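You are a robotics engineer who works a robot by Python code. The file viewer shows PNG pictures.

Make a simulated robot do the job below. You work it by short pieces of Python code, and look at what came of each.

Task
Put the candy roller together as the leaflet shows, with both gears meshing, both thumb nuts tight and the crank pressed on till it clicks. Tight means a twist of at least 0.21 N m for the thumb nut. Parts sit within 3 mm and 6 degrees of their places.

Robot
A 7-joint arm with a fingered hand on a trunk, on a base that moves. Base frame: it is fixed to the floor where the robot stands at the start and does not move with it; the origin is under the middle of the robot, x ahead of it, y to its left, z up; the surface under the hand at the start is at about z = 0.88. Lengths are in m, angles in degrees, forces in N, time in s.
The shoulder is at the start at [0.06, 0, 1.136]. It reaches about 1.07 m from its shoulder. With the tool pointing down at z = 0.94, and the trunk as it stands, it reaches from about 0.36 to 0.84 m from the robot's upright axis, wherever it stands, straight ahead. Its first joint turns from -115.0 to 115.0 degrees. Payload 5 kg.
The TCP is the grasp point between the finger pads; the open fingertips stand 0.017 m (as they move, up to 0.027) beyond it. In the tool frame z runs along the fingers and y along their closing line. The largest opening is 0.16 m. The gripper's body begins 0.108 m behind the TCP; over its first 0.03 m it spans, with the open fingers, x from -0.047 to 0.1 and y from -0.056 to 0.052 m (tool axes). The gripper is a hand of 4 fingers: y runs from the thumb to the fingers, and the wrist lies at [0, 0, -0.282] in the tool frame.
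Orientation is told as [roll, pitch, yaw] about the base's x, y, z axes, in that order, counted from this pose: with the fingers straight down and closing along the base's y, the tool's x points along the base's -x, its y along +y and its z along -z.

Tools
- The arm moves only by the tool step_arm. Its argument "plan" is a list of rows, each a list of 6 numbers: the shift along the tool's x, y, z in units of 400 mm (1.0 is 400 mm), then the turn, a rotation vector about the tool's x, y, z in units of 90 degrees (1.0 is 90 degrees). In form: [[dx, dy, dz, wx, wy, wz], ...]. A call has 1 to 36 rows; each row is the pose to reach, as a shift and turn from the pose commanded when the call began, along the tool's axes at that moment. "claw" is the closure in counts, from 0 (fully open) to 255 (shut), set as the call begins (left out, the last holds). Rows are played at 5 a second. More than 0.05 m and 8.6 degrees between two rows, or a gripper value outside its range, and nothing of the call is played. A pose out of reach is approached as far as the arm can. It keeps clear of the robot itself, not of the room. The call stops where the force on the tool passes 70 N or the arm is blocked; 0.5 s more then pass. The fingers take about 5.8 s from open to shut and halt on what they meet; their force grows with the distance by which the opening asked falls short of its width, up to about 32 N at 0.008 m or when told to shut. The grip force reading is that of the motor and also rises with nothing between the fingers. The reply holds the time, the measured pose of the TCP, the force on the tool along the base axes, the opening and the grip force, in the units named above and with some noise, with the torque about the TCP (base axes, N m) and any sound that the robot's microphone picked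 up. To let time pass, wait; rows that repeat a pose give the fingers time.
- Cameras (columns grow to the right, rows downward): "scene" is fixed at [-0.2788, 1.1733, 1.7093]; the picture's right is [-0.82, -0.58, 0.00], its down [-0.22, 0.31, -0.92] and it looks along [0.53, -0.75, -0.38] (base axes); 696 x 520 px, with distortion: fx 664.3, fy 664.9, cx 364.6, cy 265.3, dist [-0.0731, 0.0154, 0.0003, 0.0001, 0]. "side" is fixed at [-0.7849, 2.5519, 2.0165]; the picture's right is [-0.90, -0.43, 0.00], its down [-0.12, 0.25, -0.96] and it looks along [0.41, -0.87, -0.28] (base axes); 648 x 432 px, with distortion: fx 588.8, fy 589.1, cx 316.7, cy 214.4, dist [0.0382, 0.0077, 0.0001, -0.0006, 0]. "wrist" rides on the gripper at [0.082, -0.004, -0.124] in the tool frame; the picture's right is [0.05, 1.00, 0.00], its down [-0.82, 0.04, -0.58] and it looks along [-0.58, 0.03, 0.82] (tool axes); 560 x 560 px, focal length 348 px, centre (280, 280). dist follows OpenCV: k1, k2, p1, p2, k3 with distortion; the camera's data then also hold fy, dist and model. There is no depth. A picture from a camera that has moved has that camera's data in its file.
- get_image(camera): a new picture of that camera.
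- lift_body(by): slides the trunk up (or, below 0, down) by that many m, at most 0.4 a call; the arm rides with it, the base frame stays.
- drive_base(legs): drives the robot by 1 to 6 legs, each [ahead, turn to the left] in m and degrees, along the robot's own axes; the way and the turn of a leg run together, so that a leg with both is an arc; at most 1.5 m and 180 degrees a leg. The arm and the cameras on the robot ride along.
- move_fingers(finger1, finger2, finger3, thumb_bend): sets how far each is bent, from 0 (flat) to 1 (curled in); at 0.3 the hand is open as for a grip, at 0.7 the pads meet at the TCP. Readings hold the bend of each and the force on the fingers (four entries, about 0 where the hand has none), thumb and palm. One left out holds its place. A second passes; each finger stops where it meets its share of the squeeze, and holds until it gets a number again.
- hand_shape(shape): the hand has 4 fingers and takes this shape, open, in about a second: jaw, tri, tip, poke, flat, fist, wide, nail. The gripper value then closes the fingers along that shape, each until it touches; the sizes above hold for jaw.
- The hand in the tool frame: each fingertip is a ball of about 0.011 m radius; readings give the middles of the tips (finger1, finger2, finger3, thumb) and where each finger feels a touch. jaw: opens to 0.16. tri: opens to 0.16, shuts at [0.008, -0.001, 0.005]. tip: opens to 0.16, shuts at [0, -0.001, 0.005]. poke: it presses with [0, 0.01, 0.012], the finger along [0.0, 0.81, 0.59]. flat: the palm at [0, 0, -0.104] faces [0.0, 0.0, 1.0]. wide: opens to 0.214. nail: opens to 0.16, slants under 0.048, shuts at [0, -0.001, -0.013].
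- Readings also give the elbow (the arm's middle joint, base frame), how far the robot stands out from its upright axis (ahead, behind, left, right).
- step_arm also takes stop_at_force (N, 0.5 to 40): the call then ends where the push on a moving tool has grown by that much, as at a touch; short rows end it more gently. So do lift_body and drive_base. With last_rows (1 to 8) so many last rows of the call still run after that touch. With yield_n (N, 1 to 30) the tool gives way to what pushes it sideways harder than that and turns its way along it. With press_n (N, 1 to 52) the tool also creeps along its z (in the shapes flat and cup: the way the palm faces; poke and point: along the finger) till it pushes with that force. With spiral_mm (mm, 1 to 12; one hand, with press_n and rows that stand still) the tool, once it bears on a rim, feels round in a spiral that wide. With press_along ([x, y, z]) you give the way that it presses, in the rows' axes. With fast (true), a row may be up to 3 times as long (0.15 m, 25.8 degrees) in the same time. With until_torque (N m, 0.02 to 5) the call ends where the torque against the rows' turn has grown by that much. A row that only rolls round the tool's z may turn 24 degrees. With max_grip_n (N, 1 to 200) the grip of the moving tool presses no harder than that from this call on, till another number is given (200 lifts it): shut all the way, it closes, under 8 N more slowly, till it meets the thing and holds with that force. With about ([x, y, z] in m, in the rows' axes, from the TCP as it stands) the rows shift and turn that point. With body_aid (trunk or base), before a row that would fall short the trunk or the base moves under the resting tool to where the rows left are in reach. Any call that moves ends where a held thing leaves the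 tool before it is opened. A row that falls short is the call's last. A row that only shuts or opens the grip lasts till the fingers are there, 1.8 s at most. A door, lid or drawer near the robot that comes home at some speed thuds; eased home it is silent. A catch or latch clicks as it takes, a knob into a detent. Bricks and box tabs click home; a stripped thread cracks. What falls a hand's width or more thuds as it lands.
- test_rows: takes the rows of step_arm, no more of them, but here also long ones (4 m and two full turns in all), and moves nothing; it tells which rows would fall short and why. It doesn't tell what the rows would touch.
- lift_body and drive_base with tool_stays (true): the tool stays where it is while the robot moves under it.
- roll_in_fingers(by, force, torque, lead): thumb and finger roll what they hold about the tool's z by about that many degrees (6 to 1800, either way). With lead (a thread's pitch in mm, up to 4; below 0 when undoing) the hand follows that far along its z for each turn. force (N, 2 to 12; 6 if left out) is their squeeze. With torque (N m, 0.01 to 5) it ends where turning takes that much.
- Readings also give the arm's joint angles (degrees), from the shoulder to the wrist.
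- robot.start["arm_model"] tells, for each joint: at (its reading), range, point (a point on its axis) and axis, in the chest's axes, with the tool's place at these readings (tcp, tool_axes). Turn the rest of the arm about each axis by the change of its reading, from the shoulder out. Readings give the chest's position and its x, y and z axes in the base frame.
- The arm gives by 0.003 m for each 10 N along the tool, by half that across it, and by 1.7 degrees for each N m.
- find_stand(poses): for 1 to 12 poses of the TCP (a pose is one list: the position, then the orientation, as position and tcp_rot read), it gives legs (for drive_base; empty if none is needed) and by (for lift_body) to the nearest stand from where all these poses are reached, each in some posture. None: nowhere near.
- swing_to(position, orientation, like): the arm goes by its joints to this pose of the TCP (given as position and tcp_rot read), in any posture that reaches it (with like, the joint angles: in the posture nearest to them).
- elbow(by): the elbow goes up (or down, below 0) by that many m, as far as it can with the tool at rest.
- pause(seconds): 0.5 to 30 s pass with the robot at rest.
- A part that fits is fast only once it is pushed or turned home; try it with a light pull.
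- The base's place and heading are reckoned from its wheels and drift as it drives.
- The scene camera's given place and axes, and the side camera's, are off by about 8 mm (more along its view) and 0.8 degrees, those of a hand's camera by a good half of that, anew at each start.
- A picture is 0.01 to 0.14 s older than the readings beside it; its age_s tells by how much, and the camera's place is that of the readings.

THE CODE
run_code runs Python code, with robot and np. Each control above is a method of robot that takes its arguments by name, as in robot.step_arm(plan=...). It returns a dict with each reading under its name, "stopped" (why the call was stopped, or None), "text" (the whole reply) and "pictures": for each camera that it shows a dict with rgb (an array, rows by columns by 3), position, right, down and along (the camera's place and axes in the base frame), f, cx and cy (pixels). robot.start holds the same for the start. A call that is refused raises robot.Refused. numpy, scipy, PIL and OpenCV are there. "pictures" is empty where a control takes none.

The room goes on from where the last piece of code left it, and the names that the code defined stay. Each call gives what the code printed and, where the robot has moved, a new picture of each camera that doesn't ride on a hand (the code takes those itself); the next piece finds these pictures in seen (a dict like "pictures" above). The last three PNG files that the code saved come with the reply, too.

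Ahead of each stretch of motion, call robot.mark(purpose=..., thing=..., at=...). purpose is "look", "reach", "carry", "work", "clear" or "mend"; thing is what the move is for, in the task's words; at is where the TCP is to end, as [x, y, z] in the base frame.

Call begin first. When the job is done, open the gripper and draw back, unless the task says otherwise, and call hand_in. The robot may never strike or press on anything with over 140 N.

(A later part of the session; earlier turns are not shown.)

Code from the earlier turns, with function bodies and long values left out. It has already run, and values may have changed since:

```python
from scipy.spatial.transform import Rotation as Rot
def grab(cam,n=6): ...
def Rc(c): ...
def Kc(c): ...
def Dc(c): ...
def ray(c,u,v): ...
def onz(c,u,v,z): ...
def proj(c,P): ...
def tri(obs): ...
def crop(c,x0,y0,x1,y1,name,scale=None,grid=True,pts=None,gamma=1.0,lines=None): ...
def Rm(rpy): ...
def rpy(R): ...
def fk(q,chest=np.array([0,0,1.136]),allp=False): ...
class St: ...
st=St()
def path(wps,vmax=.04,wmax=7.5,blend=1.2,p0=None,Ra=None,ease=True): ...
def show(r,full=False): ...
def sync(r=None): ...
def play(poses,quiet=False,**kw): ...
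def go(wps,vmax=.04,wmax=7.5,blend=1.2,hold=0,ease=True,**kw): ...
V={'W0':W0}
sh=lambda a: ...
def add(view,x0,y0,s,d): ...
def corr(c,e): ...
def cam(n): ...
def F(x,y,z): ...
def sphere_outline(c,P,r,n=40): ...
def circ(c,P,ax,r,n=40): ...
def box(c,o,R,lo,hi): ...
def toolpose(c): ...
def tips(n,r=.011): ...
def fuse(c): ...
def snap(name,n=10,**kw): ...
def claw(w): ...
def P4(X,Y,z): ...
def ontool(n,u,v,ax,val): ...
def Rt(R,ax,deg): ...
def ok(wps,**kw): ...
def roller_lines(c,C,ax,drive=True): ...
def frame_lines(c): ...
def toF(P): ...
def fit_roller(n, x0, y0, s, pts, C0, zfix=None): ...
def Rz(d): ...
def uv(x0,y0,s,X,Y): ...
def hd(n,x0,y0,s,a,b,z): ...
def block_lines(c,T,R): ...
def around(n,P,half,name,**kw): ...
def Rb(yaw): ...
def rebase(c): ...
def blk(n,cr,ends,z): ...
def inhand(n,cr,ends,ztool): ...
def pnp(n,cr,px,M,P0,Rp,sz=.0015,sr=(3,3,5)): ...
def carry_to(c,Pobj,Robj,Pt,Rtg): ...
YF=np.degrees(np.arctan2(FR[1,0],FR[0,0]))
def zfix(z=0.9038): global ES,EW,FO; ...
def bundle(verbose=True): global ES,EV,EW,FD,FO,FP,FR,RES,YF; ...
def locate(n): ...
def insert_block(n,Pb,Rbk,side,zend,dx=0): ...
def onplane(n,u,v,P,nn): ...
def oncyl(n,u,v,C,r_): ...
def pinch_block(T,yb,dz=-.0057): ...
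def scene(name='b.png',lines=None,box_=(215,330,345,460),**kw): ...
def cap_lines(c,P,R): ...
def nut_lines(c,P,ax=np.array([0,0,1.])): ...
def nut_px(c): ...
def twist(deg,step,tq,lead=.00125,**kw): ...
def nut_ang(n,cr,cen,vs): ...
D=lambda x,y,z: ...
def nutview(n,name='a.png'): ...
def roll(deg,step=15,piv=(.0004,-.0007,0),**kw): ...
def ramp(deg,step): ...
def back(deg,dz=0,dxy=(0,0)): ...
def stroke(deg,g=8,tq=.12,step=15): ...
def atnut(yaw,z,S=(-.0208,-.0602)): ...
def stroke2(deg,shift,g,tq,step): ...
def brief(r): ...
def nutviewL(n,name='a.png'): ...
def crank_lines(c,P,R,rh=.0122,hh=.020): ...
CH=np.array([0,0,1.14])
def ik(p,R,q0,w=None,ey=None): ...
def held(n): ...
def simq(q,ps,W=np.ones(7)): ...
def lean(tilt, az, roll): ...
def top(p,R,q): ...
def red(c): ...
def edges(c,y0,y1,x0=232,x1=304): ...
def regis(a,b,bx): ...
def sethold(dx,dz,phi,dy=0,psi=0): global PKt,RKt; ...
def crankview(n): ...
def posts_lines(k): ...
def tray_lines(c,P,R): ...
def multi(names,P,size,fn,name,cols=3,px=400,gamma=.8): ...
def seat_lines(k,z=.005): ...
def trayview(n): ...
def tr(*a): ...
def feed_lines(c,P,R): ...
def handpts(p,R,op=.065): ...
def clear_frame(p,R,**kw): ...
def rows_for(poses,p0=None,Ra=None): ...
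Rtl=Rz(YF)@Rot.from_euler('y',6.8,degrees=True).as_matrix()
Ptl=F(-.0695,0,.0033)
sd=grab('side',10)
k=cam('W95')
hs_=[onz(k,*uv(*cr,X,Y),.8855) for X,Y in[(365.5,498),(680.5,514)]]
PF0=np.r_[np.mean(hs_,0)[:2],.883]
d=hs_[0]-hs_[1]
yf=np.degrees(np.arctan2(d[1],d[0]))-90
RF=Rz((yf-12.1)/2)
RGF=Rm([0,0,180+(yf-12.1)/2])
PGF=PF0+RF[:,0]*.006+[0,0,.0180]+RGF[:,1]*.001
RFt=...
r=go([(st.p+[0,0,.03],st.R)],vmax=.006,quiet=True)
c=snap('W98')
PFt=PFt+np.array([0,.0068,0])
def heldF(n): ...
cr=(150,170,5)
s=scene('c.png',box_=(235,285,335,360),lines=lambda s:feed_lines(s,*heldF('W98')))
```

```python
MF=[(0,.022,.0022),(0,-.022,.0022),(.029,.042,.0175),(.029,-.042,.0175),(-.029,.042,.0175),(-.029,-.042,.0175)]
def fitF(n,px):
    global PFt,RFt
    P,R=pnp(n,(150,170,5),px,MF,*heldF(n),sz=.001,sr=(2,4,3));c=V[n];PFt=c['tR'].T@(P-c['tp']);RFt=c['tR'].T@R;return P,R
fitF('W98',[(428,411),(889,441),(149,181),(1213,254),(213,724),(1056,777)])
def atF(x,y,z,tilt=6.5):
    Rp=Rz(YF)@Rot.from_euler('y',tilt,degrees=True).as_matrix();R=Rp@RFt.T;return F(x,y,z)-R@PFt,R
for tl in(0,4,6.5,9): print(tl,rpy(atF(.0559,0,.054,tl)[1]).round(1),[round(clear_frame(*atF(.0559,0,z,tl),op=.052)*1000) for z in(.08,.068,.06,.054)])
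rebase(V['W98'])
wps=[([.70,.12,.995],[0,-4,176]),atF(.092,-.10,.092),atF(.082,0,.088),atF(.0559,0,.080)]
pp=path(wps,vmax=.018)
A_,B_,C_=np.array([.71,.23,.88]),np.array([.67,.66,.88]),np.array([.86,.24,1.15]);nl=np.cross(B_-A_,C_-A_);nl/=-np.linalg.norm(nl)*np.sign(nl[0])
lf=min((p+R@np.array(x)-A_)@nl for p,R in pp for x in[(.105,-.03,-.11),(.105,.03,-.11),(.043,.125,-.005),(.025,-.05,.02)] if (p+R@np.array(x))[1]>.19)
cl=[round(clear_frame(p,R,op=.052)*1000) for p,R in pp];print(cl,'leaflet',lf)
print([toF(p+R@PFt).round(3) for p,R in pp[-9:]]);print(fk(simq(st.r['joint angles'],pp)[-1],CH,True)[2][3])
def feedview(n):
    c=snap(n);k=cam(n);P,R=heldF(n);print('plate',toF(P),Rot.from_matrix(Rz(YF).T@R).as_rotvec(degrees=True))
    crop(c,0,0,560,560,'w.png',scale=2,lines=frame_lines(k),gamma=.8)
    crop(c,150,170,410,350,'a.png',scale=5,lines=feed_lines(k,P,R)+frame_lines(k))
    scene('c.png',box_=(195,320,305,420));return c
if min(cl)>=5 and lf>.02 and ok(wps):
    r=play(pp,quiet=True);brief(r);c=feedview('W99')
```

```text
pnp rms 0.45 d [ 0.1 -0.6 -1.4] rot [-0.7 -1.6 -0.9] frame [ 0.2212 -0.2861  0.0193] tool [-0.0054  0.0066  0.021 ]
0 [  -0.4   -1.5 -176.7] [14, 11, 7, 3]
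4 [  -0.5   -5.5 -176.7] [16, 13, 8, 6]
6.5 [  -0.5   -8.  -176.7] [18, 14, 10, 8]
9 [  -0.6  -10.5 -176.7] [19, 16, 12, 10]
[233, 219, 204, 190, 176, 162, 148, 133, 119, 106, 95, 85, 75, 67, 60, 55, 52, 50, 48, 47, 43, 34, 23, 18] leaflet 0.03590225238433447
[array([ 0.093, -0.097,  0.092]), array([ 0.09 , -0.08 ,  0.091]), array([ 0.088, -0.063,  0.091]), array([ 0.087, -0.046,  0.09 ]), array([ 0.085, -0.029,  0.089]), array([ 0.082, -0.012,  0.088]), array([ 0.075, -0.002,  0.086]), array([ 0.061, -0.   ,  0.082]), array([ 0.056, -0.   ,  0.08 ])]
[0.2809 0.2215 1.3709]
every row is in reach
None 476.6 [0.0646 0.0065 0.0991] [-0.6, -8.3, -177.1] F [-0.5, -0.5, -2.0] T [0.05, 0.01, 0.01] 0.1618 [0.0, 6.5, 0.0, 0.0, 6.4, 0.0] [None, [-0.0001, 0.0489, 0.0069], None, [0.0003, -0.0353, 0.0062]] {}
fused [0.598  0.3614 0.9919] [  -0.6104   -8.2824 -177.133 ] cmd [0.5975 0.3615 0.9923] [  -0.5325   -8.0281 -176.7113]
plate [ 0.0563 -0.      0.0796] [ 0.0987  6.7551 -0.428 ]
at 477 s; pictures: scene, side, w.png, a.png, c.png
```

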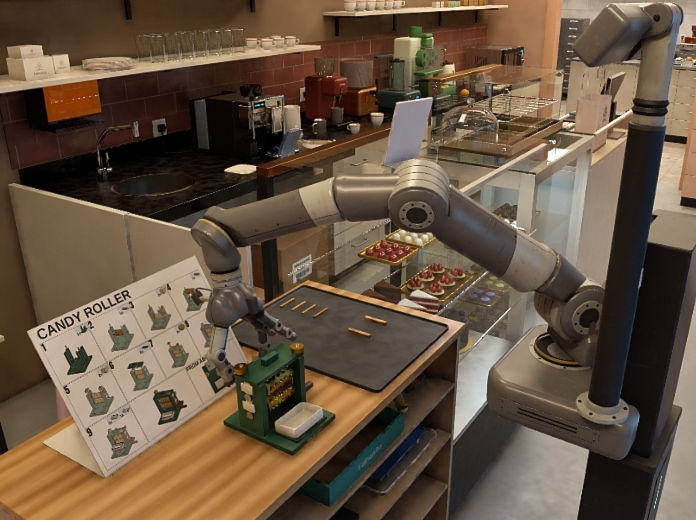

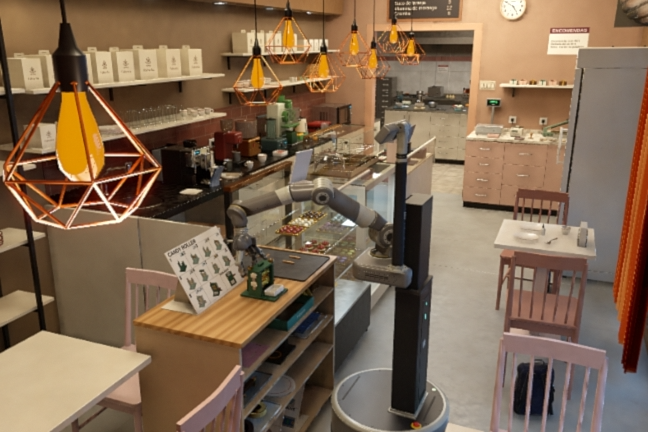

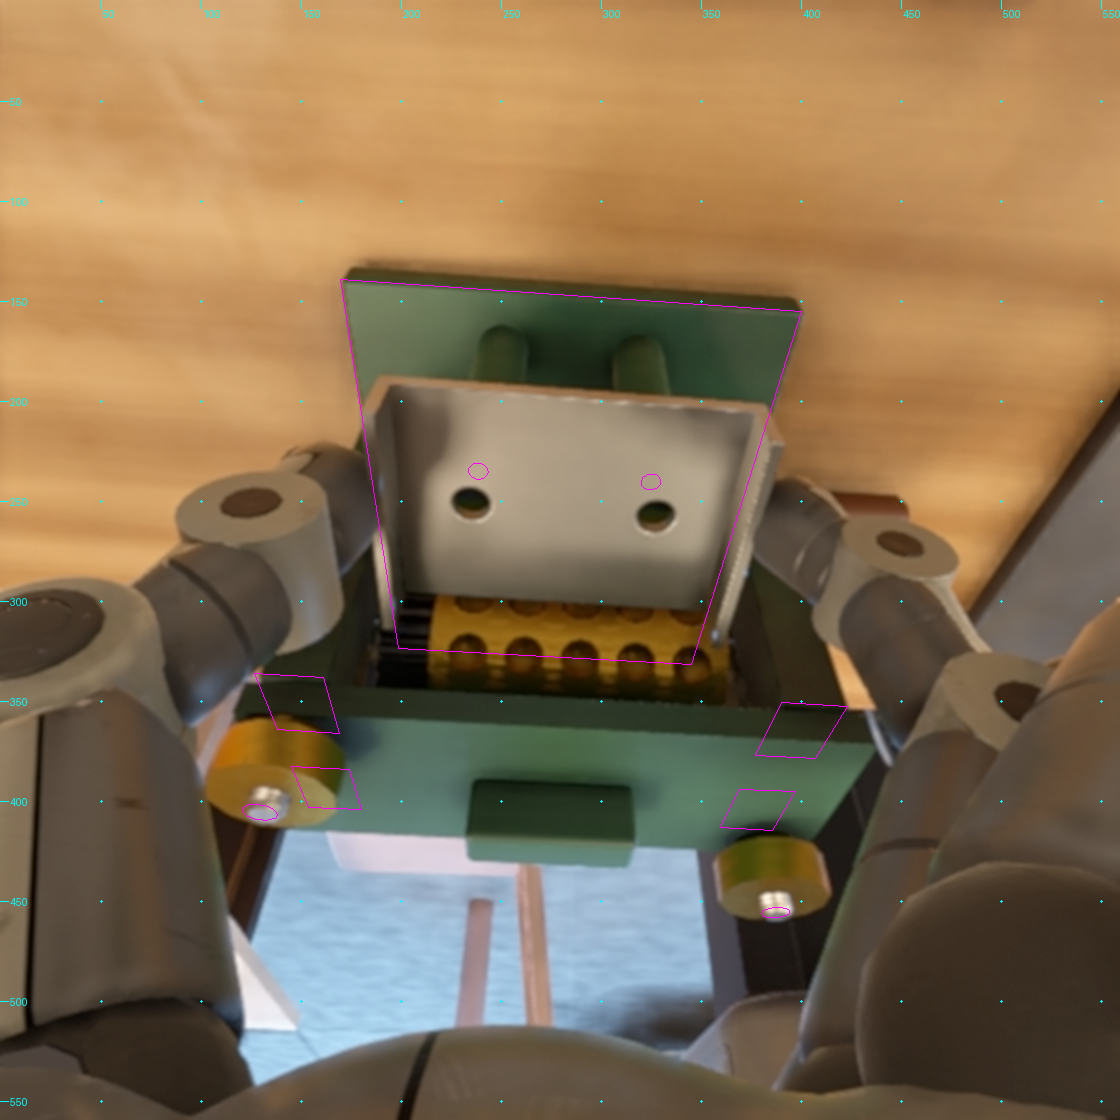

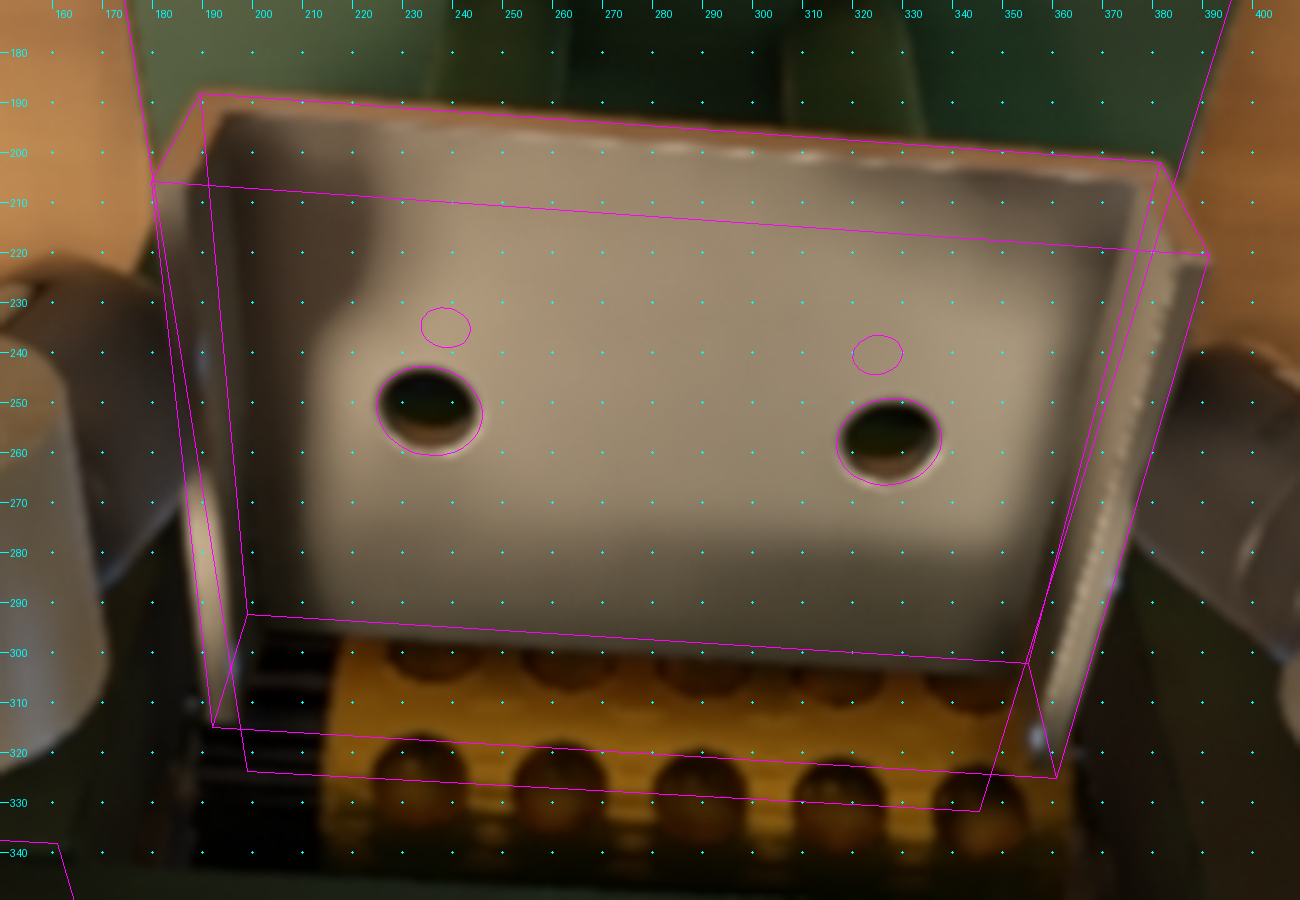

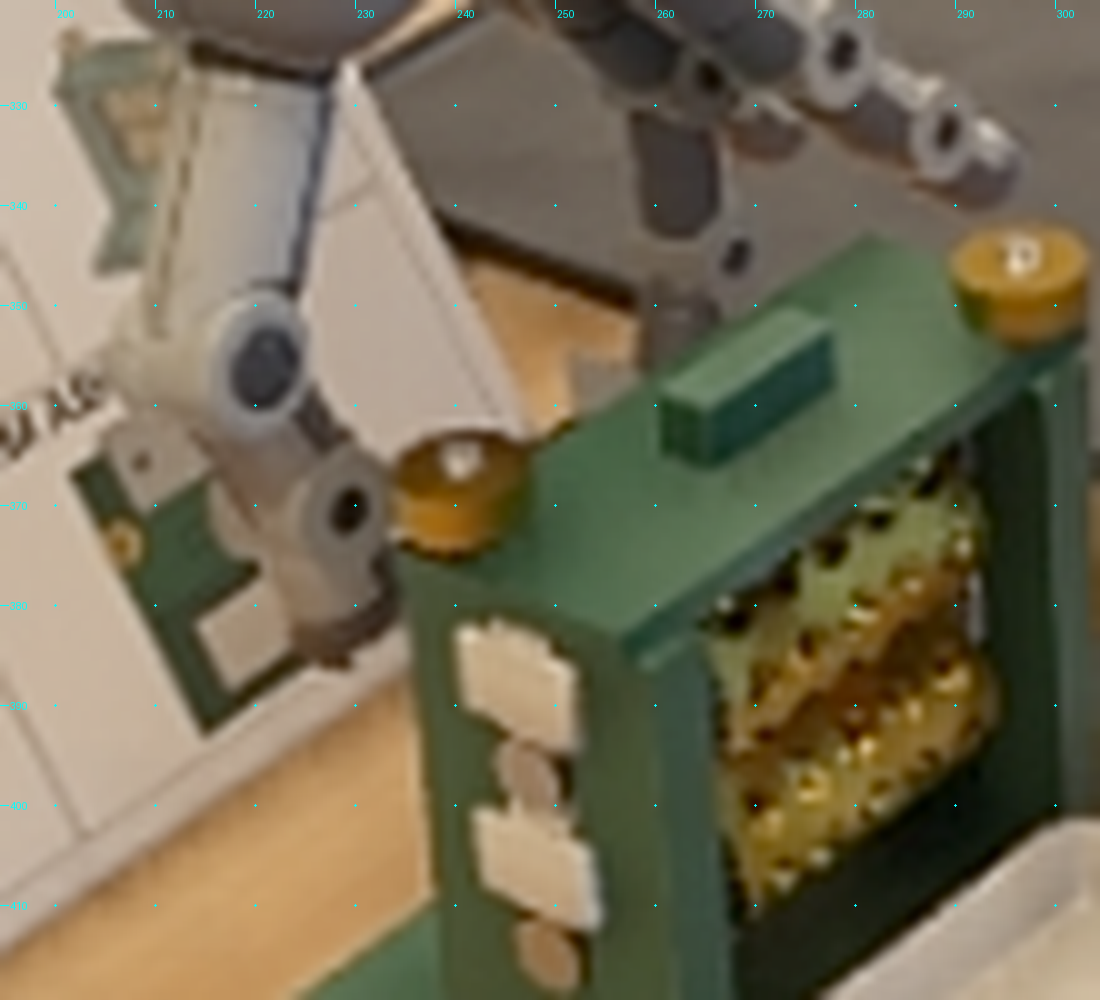

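```python
add('W99',0,0,2,{'xb,yh,0':(341,281),'xb,-yh,0':(802,313),'sx,sy,sh':(263,810),'-sx,-sy,sh':(776,911)});locate('W99')
P,R=heldF('W99');print(toF(P));rebase(V['W99'])
robot.mark(purpose='carry',thing='feed plate',at=atF(.0559,0,.054)[0].tolist())
r=go([atF(.0558,0,.073),atF(.0558,0,.064),atF(.0558,0,.0525,5)],vmax=.0025,blend=.5,stop_at_force=2,quiet=True);brief(r)
c=feedview('W100')
```

```text
locate [-0.2  0.  -0.9  0.4 -0.2 -0.1] rms 0.32 tcp in frame [0.0652 0.0067 0.1003]
[0.0569 0.0003 0.0803]
stopped in row 13: the force on the tool changed by as much as was asked; the commanded pose now lies on the row's line, as far along as the tool got 479.6 [0.063  0.0078 0.0758] [-0.4, -6.6, -176.6] F [-0.4, -0.6, -1.2] T [0.03, -0.01, 0.0] 0.1614 [0.0, 6.8, 0.0, 0.1, 6.0, 0.0] [None, [-0.0006, 0.0493, 0.0074], None, [0.0003, -0.034, 0.0074]] {}
fused [0.5966 0.3623 0.9683] [  -0.346    -6.7098 -176.5854] cmd [0.5964 0.3627 0.968 ] [  -0.4   -6.6 -176.6]
plate [0.0555 0.0007 0.0559] [-0.1725  5.179   0.1403]
at 480 s; pictures: scene, side, w.png, a.png, c.png
```

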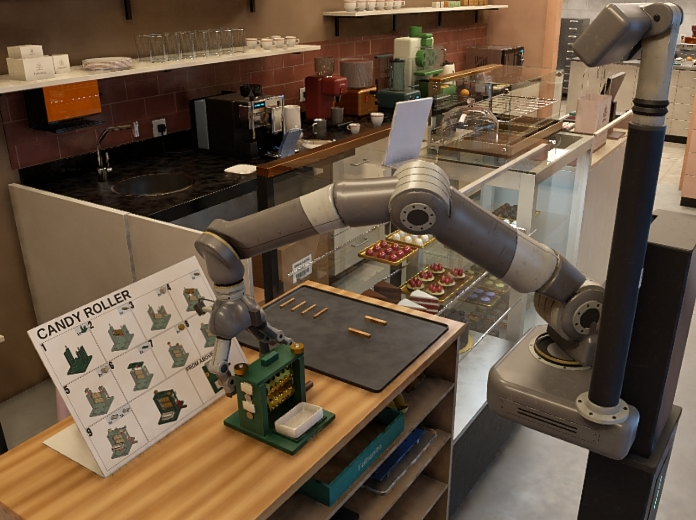

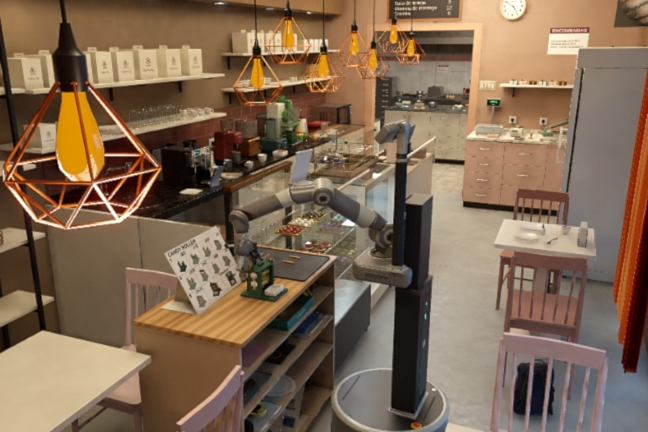

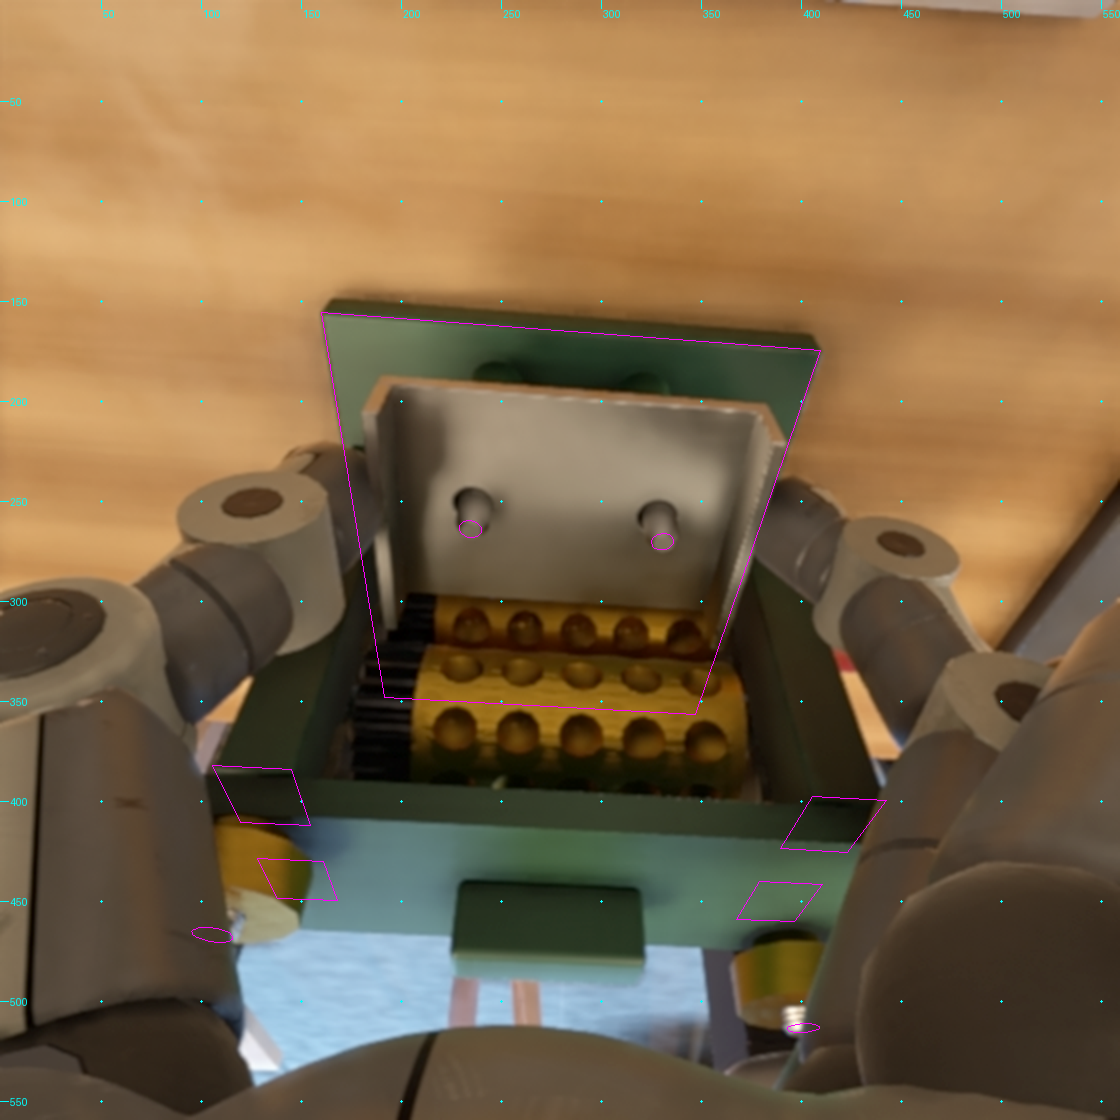

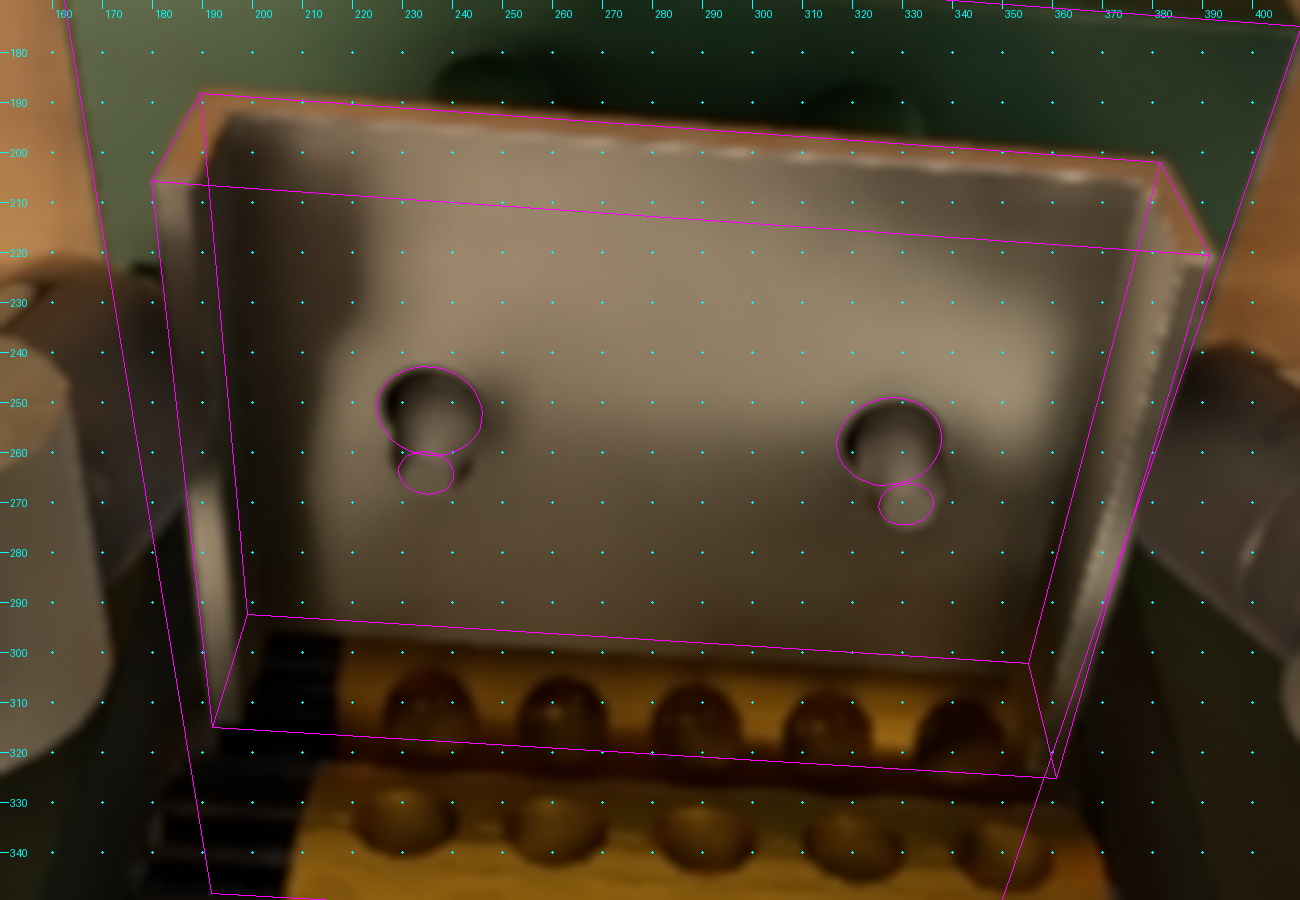

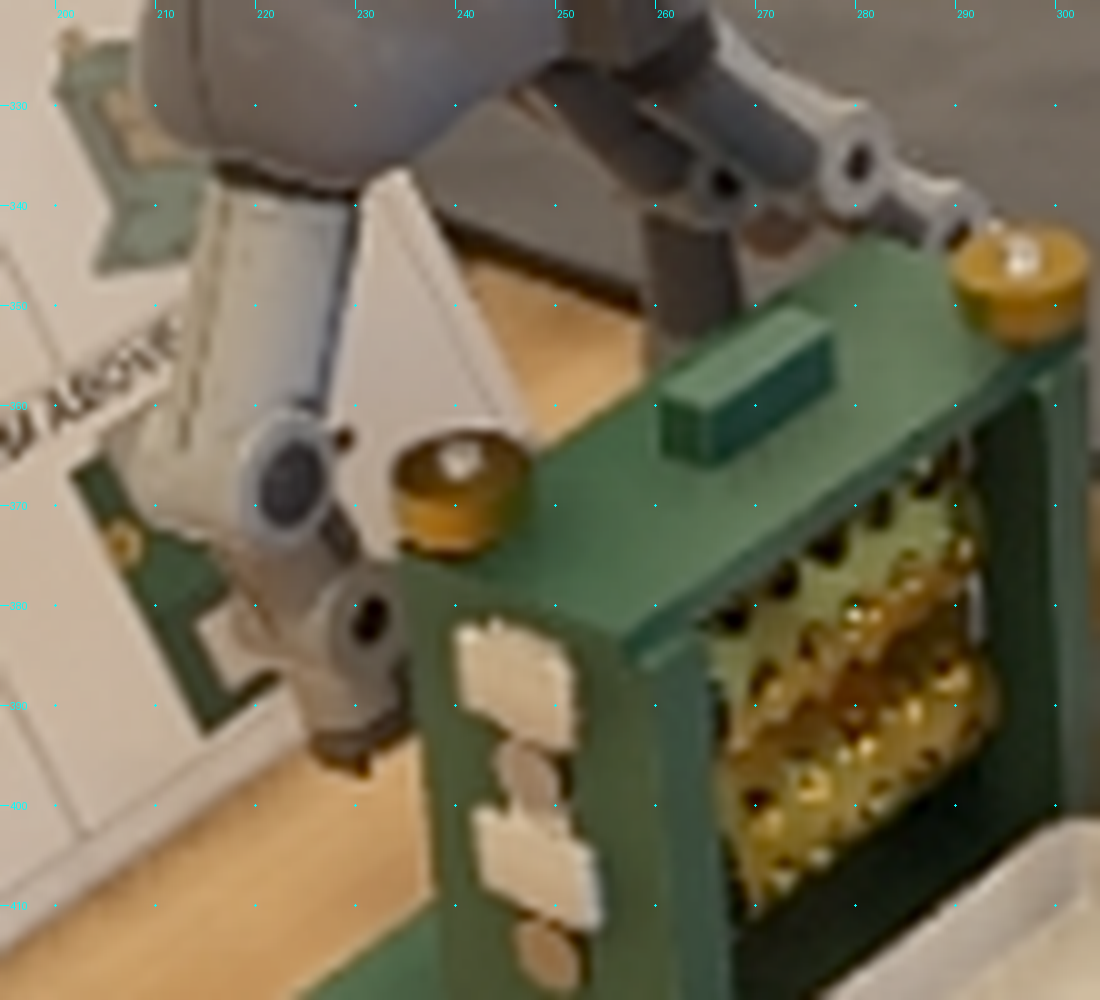

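```python
import inspect
c=feedview('W101'); print(st.r['text'])
```

```text
fused [0.5966 0.3623 0.9683] [  -0.346    -6.7098 -176.5854] cmd [0.5964 0.3627 0.968 ] [  -0.4   -6.6 -176.6]
plate [0.0555 0.0007 0.0559] [-0.1725  5.179   0.1403]
time_s: 479.6
position: [0.5964, 0.3627, 0.968]
tcp_rot: [-0.4, -6.6, -176.6]
ft_force: [-0.4, -0.6, -1.2]
ft_torque: [0.03, -0.01, 0.0]
grip_width: 0.1614
finger_force: 6.7
shape: fingers
bend: [0.0, 0.47, 0.0, 0.57]
finger forces: [0.0, 6.8, 0.0, 0.1, 6.0, 0.0]
fingertips: [[0.0302, 0.1272, -0.0165], [-0.0006, 0.0572, 0.0075], [-0.0295, 0.1244, -0.0147], [0.0, -0.0463, 0.007]]
touch: [-, [-0.0006, 0.0493, 0.0074], -, [0.0003, -0.034, 0.0074]]
joint angles: [-49.1, 48.7, -29.2, 70.1, 0.3, 87.2, 79.6]
elbow: [0.2822, 0.2229, 1.3678]
joints allow a turn about the tool's z of: [160.0, -280.0]
trunk travel left (down, up): [-0.748, 0.242]
robot x, y, heading: [-0.0013, -0.001, -0.3]
stands out: [0.72, 0.302, 0.451, 0.345]
chest position: [-0.0004, -0.0007, 1.1384]
chest axes: [[1.0, 0.0, -0.0002], [0.0, 1.0, -0.0002], [0.0002, 0.0002, 1.0]]
stopped in row 13: the force on the tool changed by as much as was asked; the commanded pose now lies on the row's line, as far along as the tool got
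at 480 s; pictures: w.png, a.png, c.png
```

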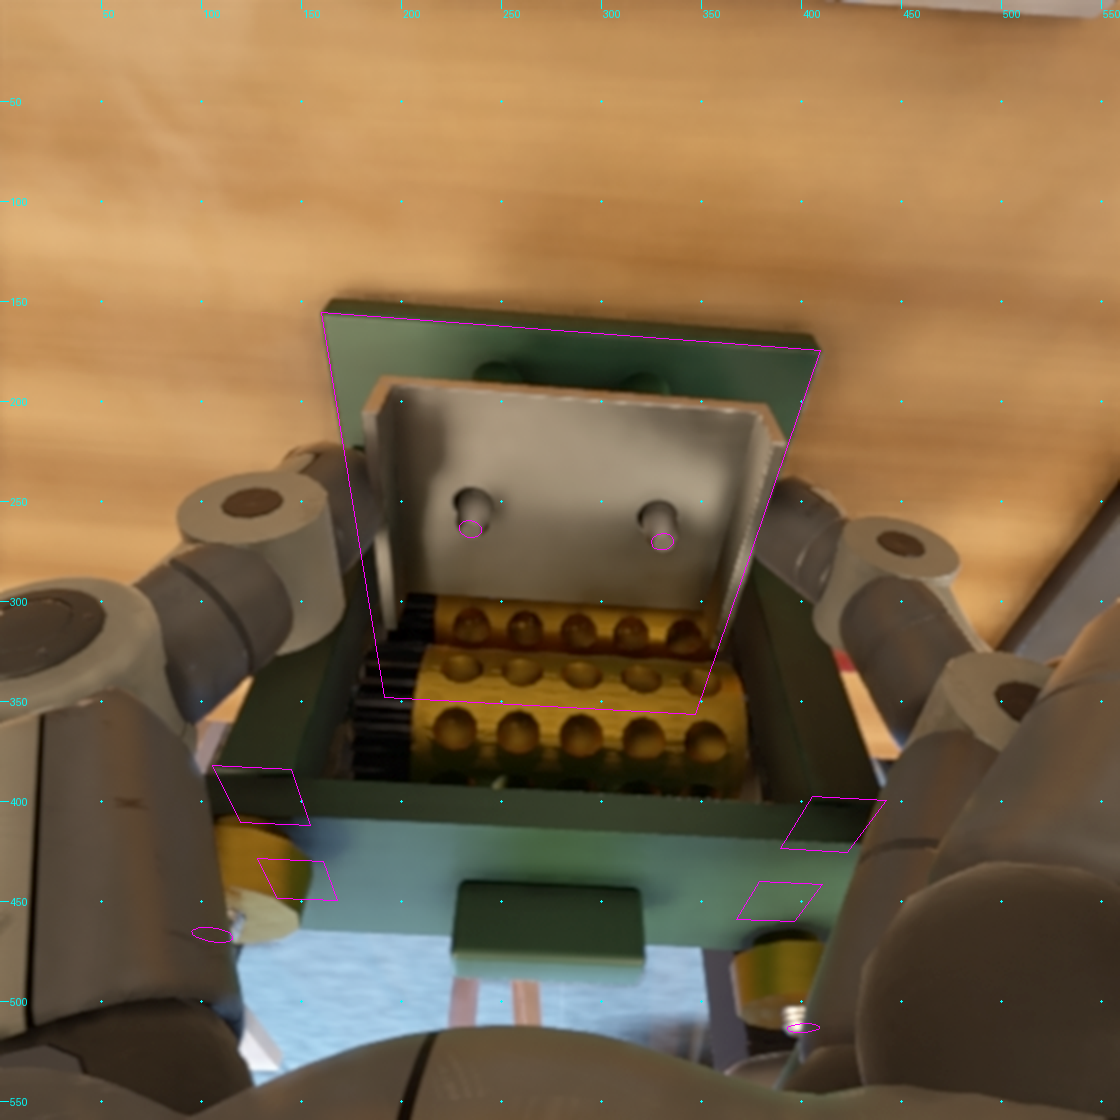

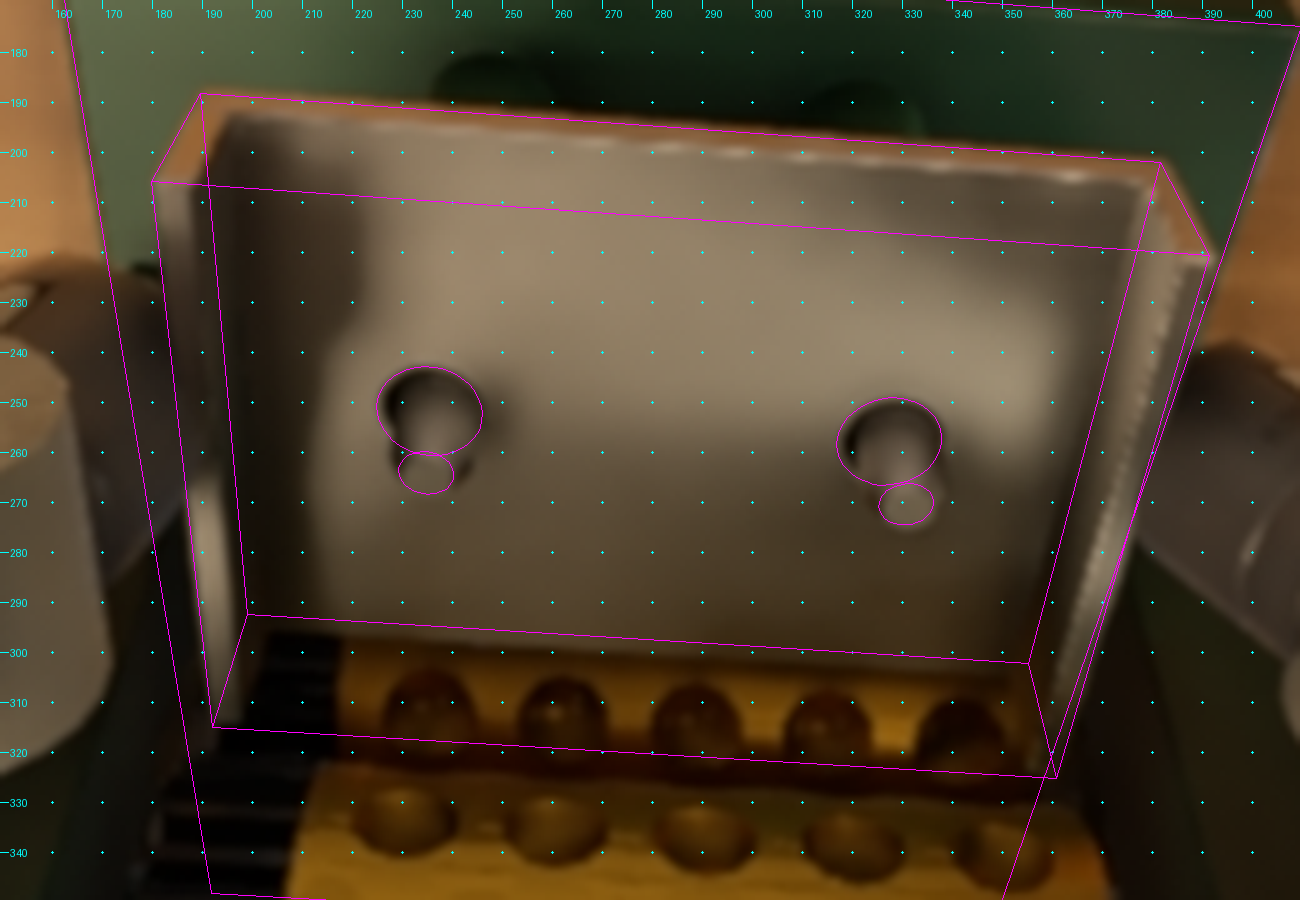

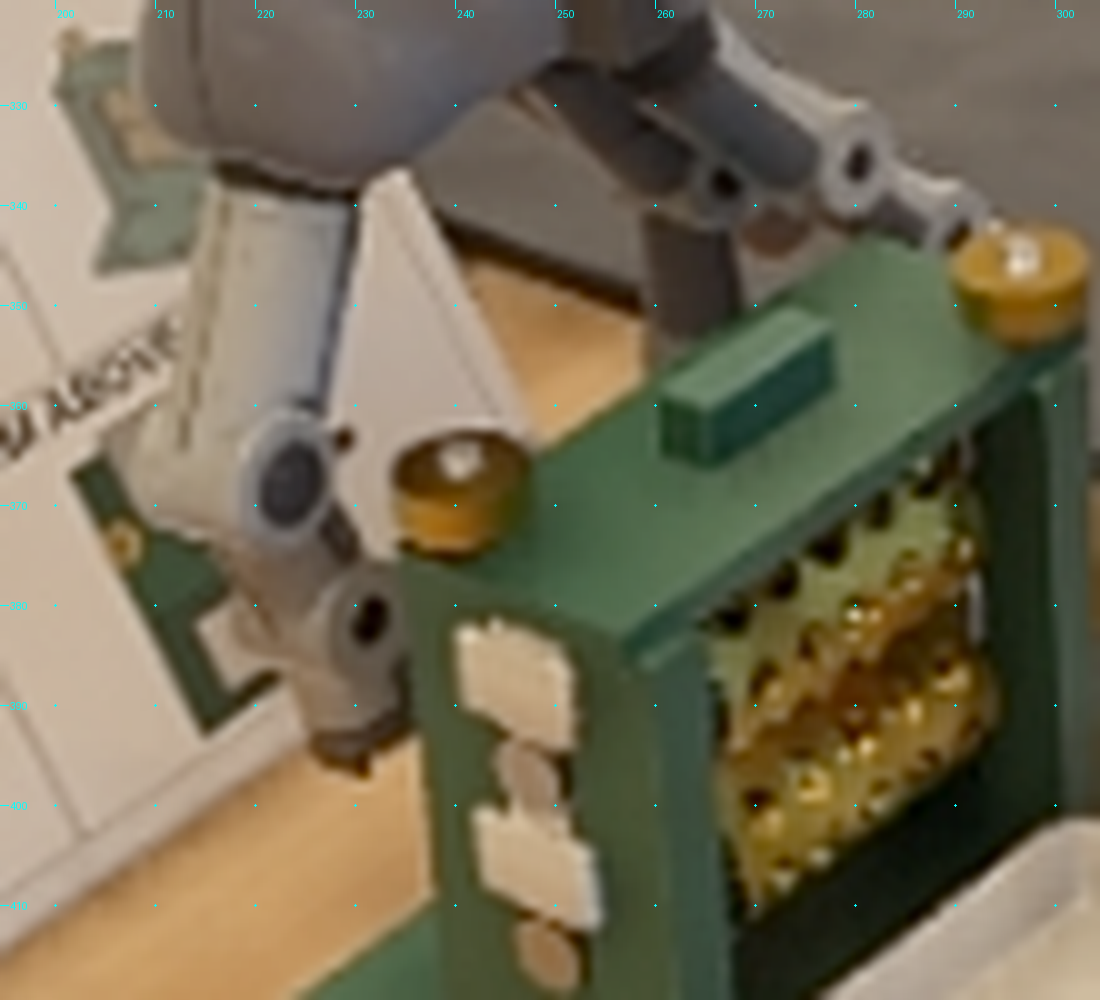

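```python
rebase(V['W101'])
print([round(clear_frame(st.p,st.R,op=o),4) for o in (.082,.10,.11,.12)])
robot.mark(purpose='clear',thing='feed plate',at=[float(x) for x in st.p+np.array([.01,0,.12])])
r=robot.move_fingers(finger1=0,finger2=.41,finger3=0,thumb_bend=.50); st.r=r; brief(r); print(r['bend'],r['fingertips'])
c=feedview('W102')
```

```text
[np.float64(0.0069), np.float64(0.0069), np.float64(0.0069), np.float64(0.0069)]
None 480.8 [0.0628 0.0074 0.0759] [-0.4, -6.6, -176.6] F [-0.5, -0.2, 1.1] T [-0.03, 0.01, -0.01] 0.1685 [0.1, 0.0, 0.0, 0.0, 0.1, 0.0] None {'mean force': [-0.01, -0.06, -0.35]}
[0.0, 0.41, 0.0, 0.48] [[0.0302, 0.1272, -0.0165], [0.0002, 0.0684, 0.0058], [-0.0299, 0.1275, -0.0174], [0.0006, -0.053, 0.0029]]
fused [0.5964 0.3619 0.9686] [  -0.3572   -6.6885 -176.5462] cmd [0.5966 0.3623 0.9683] [  -0.346    -6.7098 -176.5854]
plate [0.0553 0.0004 0.0561] [-0.1627  5.1578  0.1787]
at 481 s; pictures: scene, side, w.png, a.png, c.png
```

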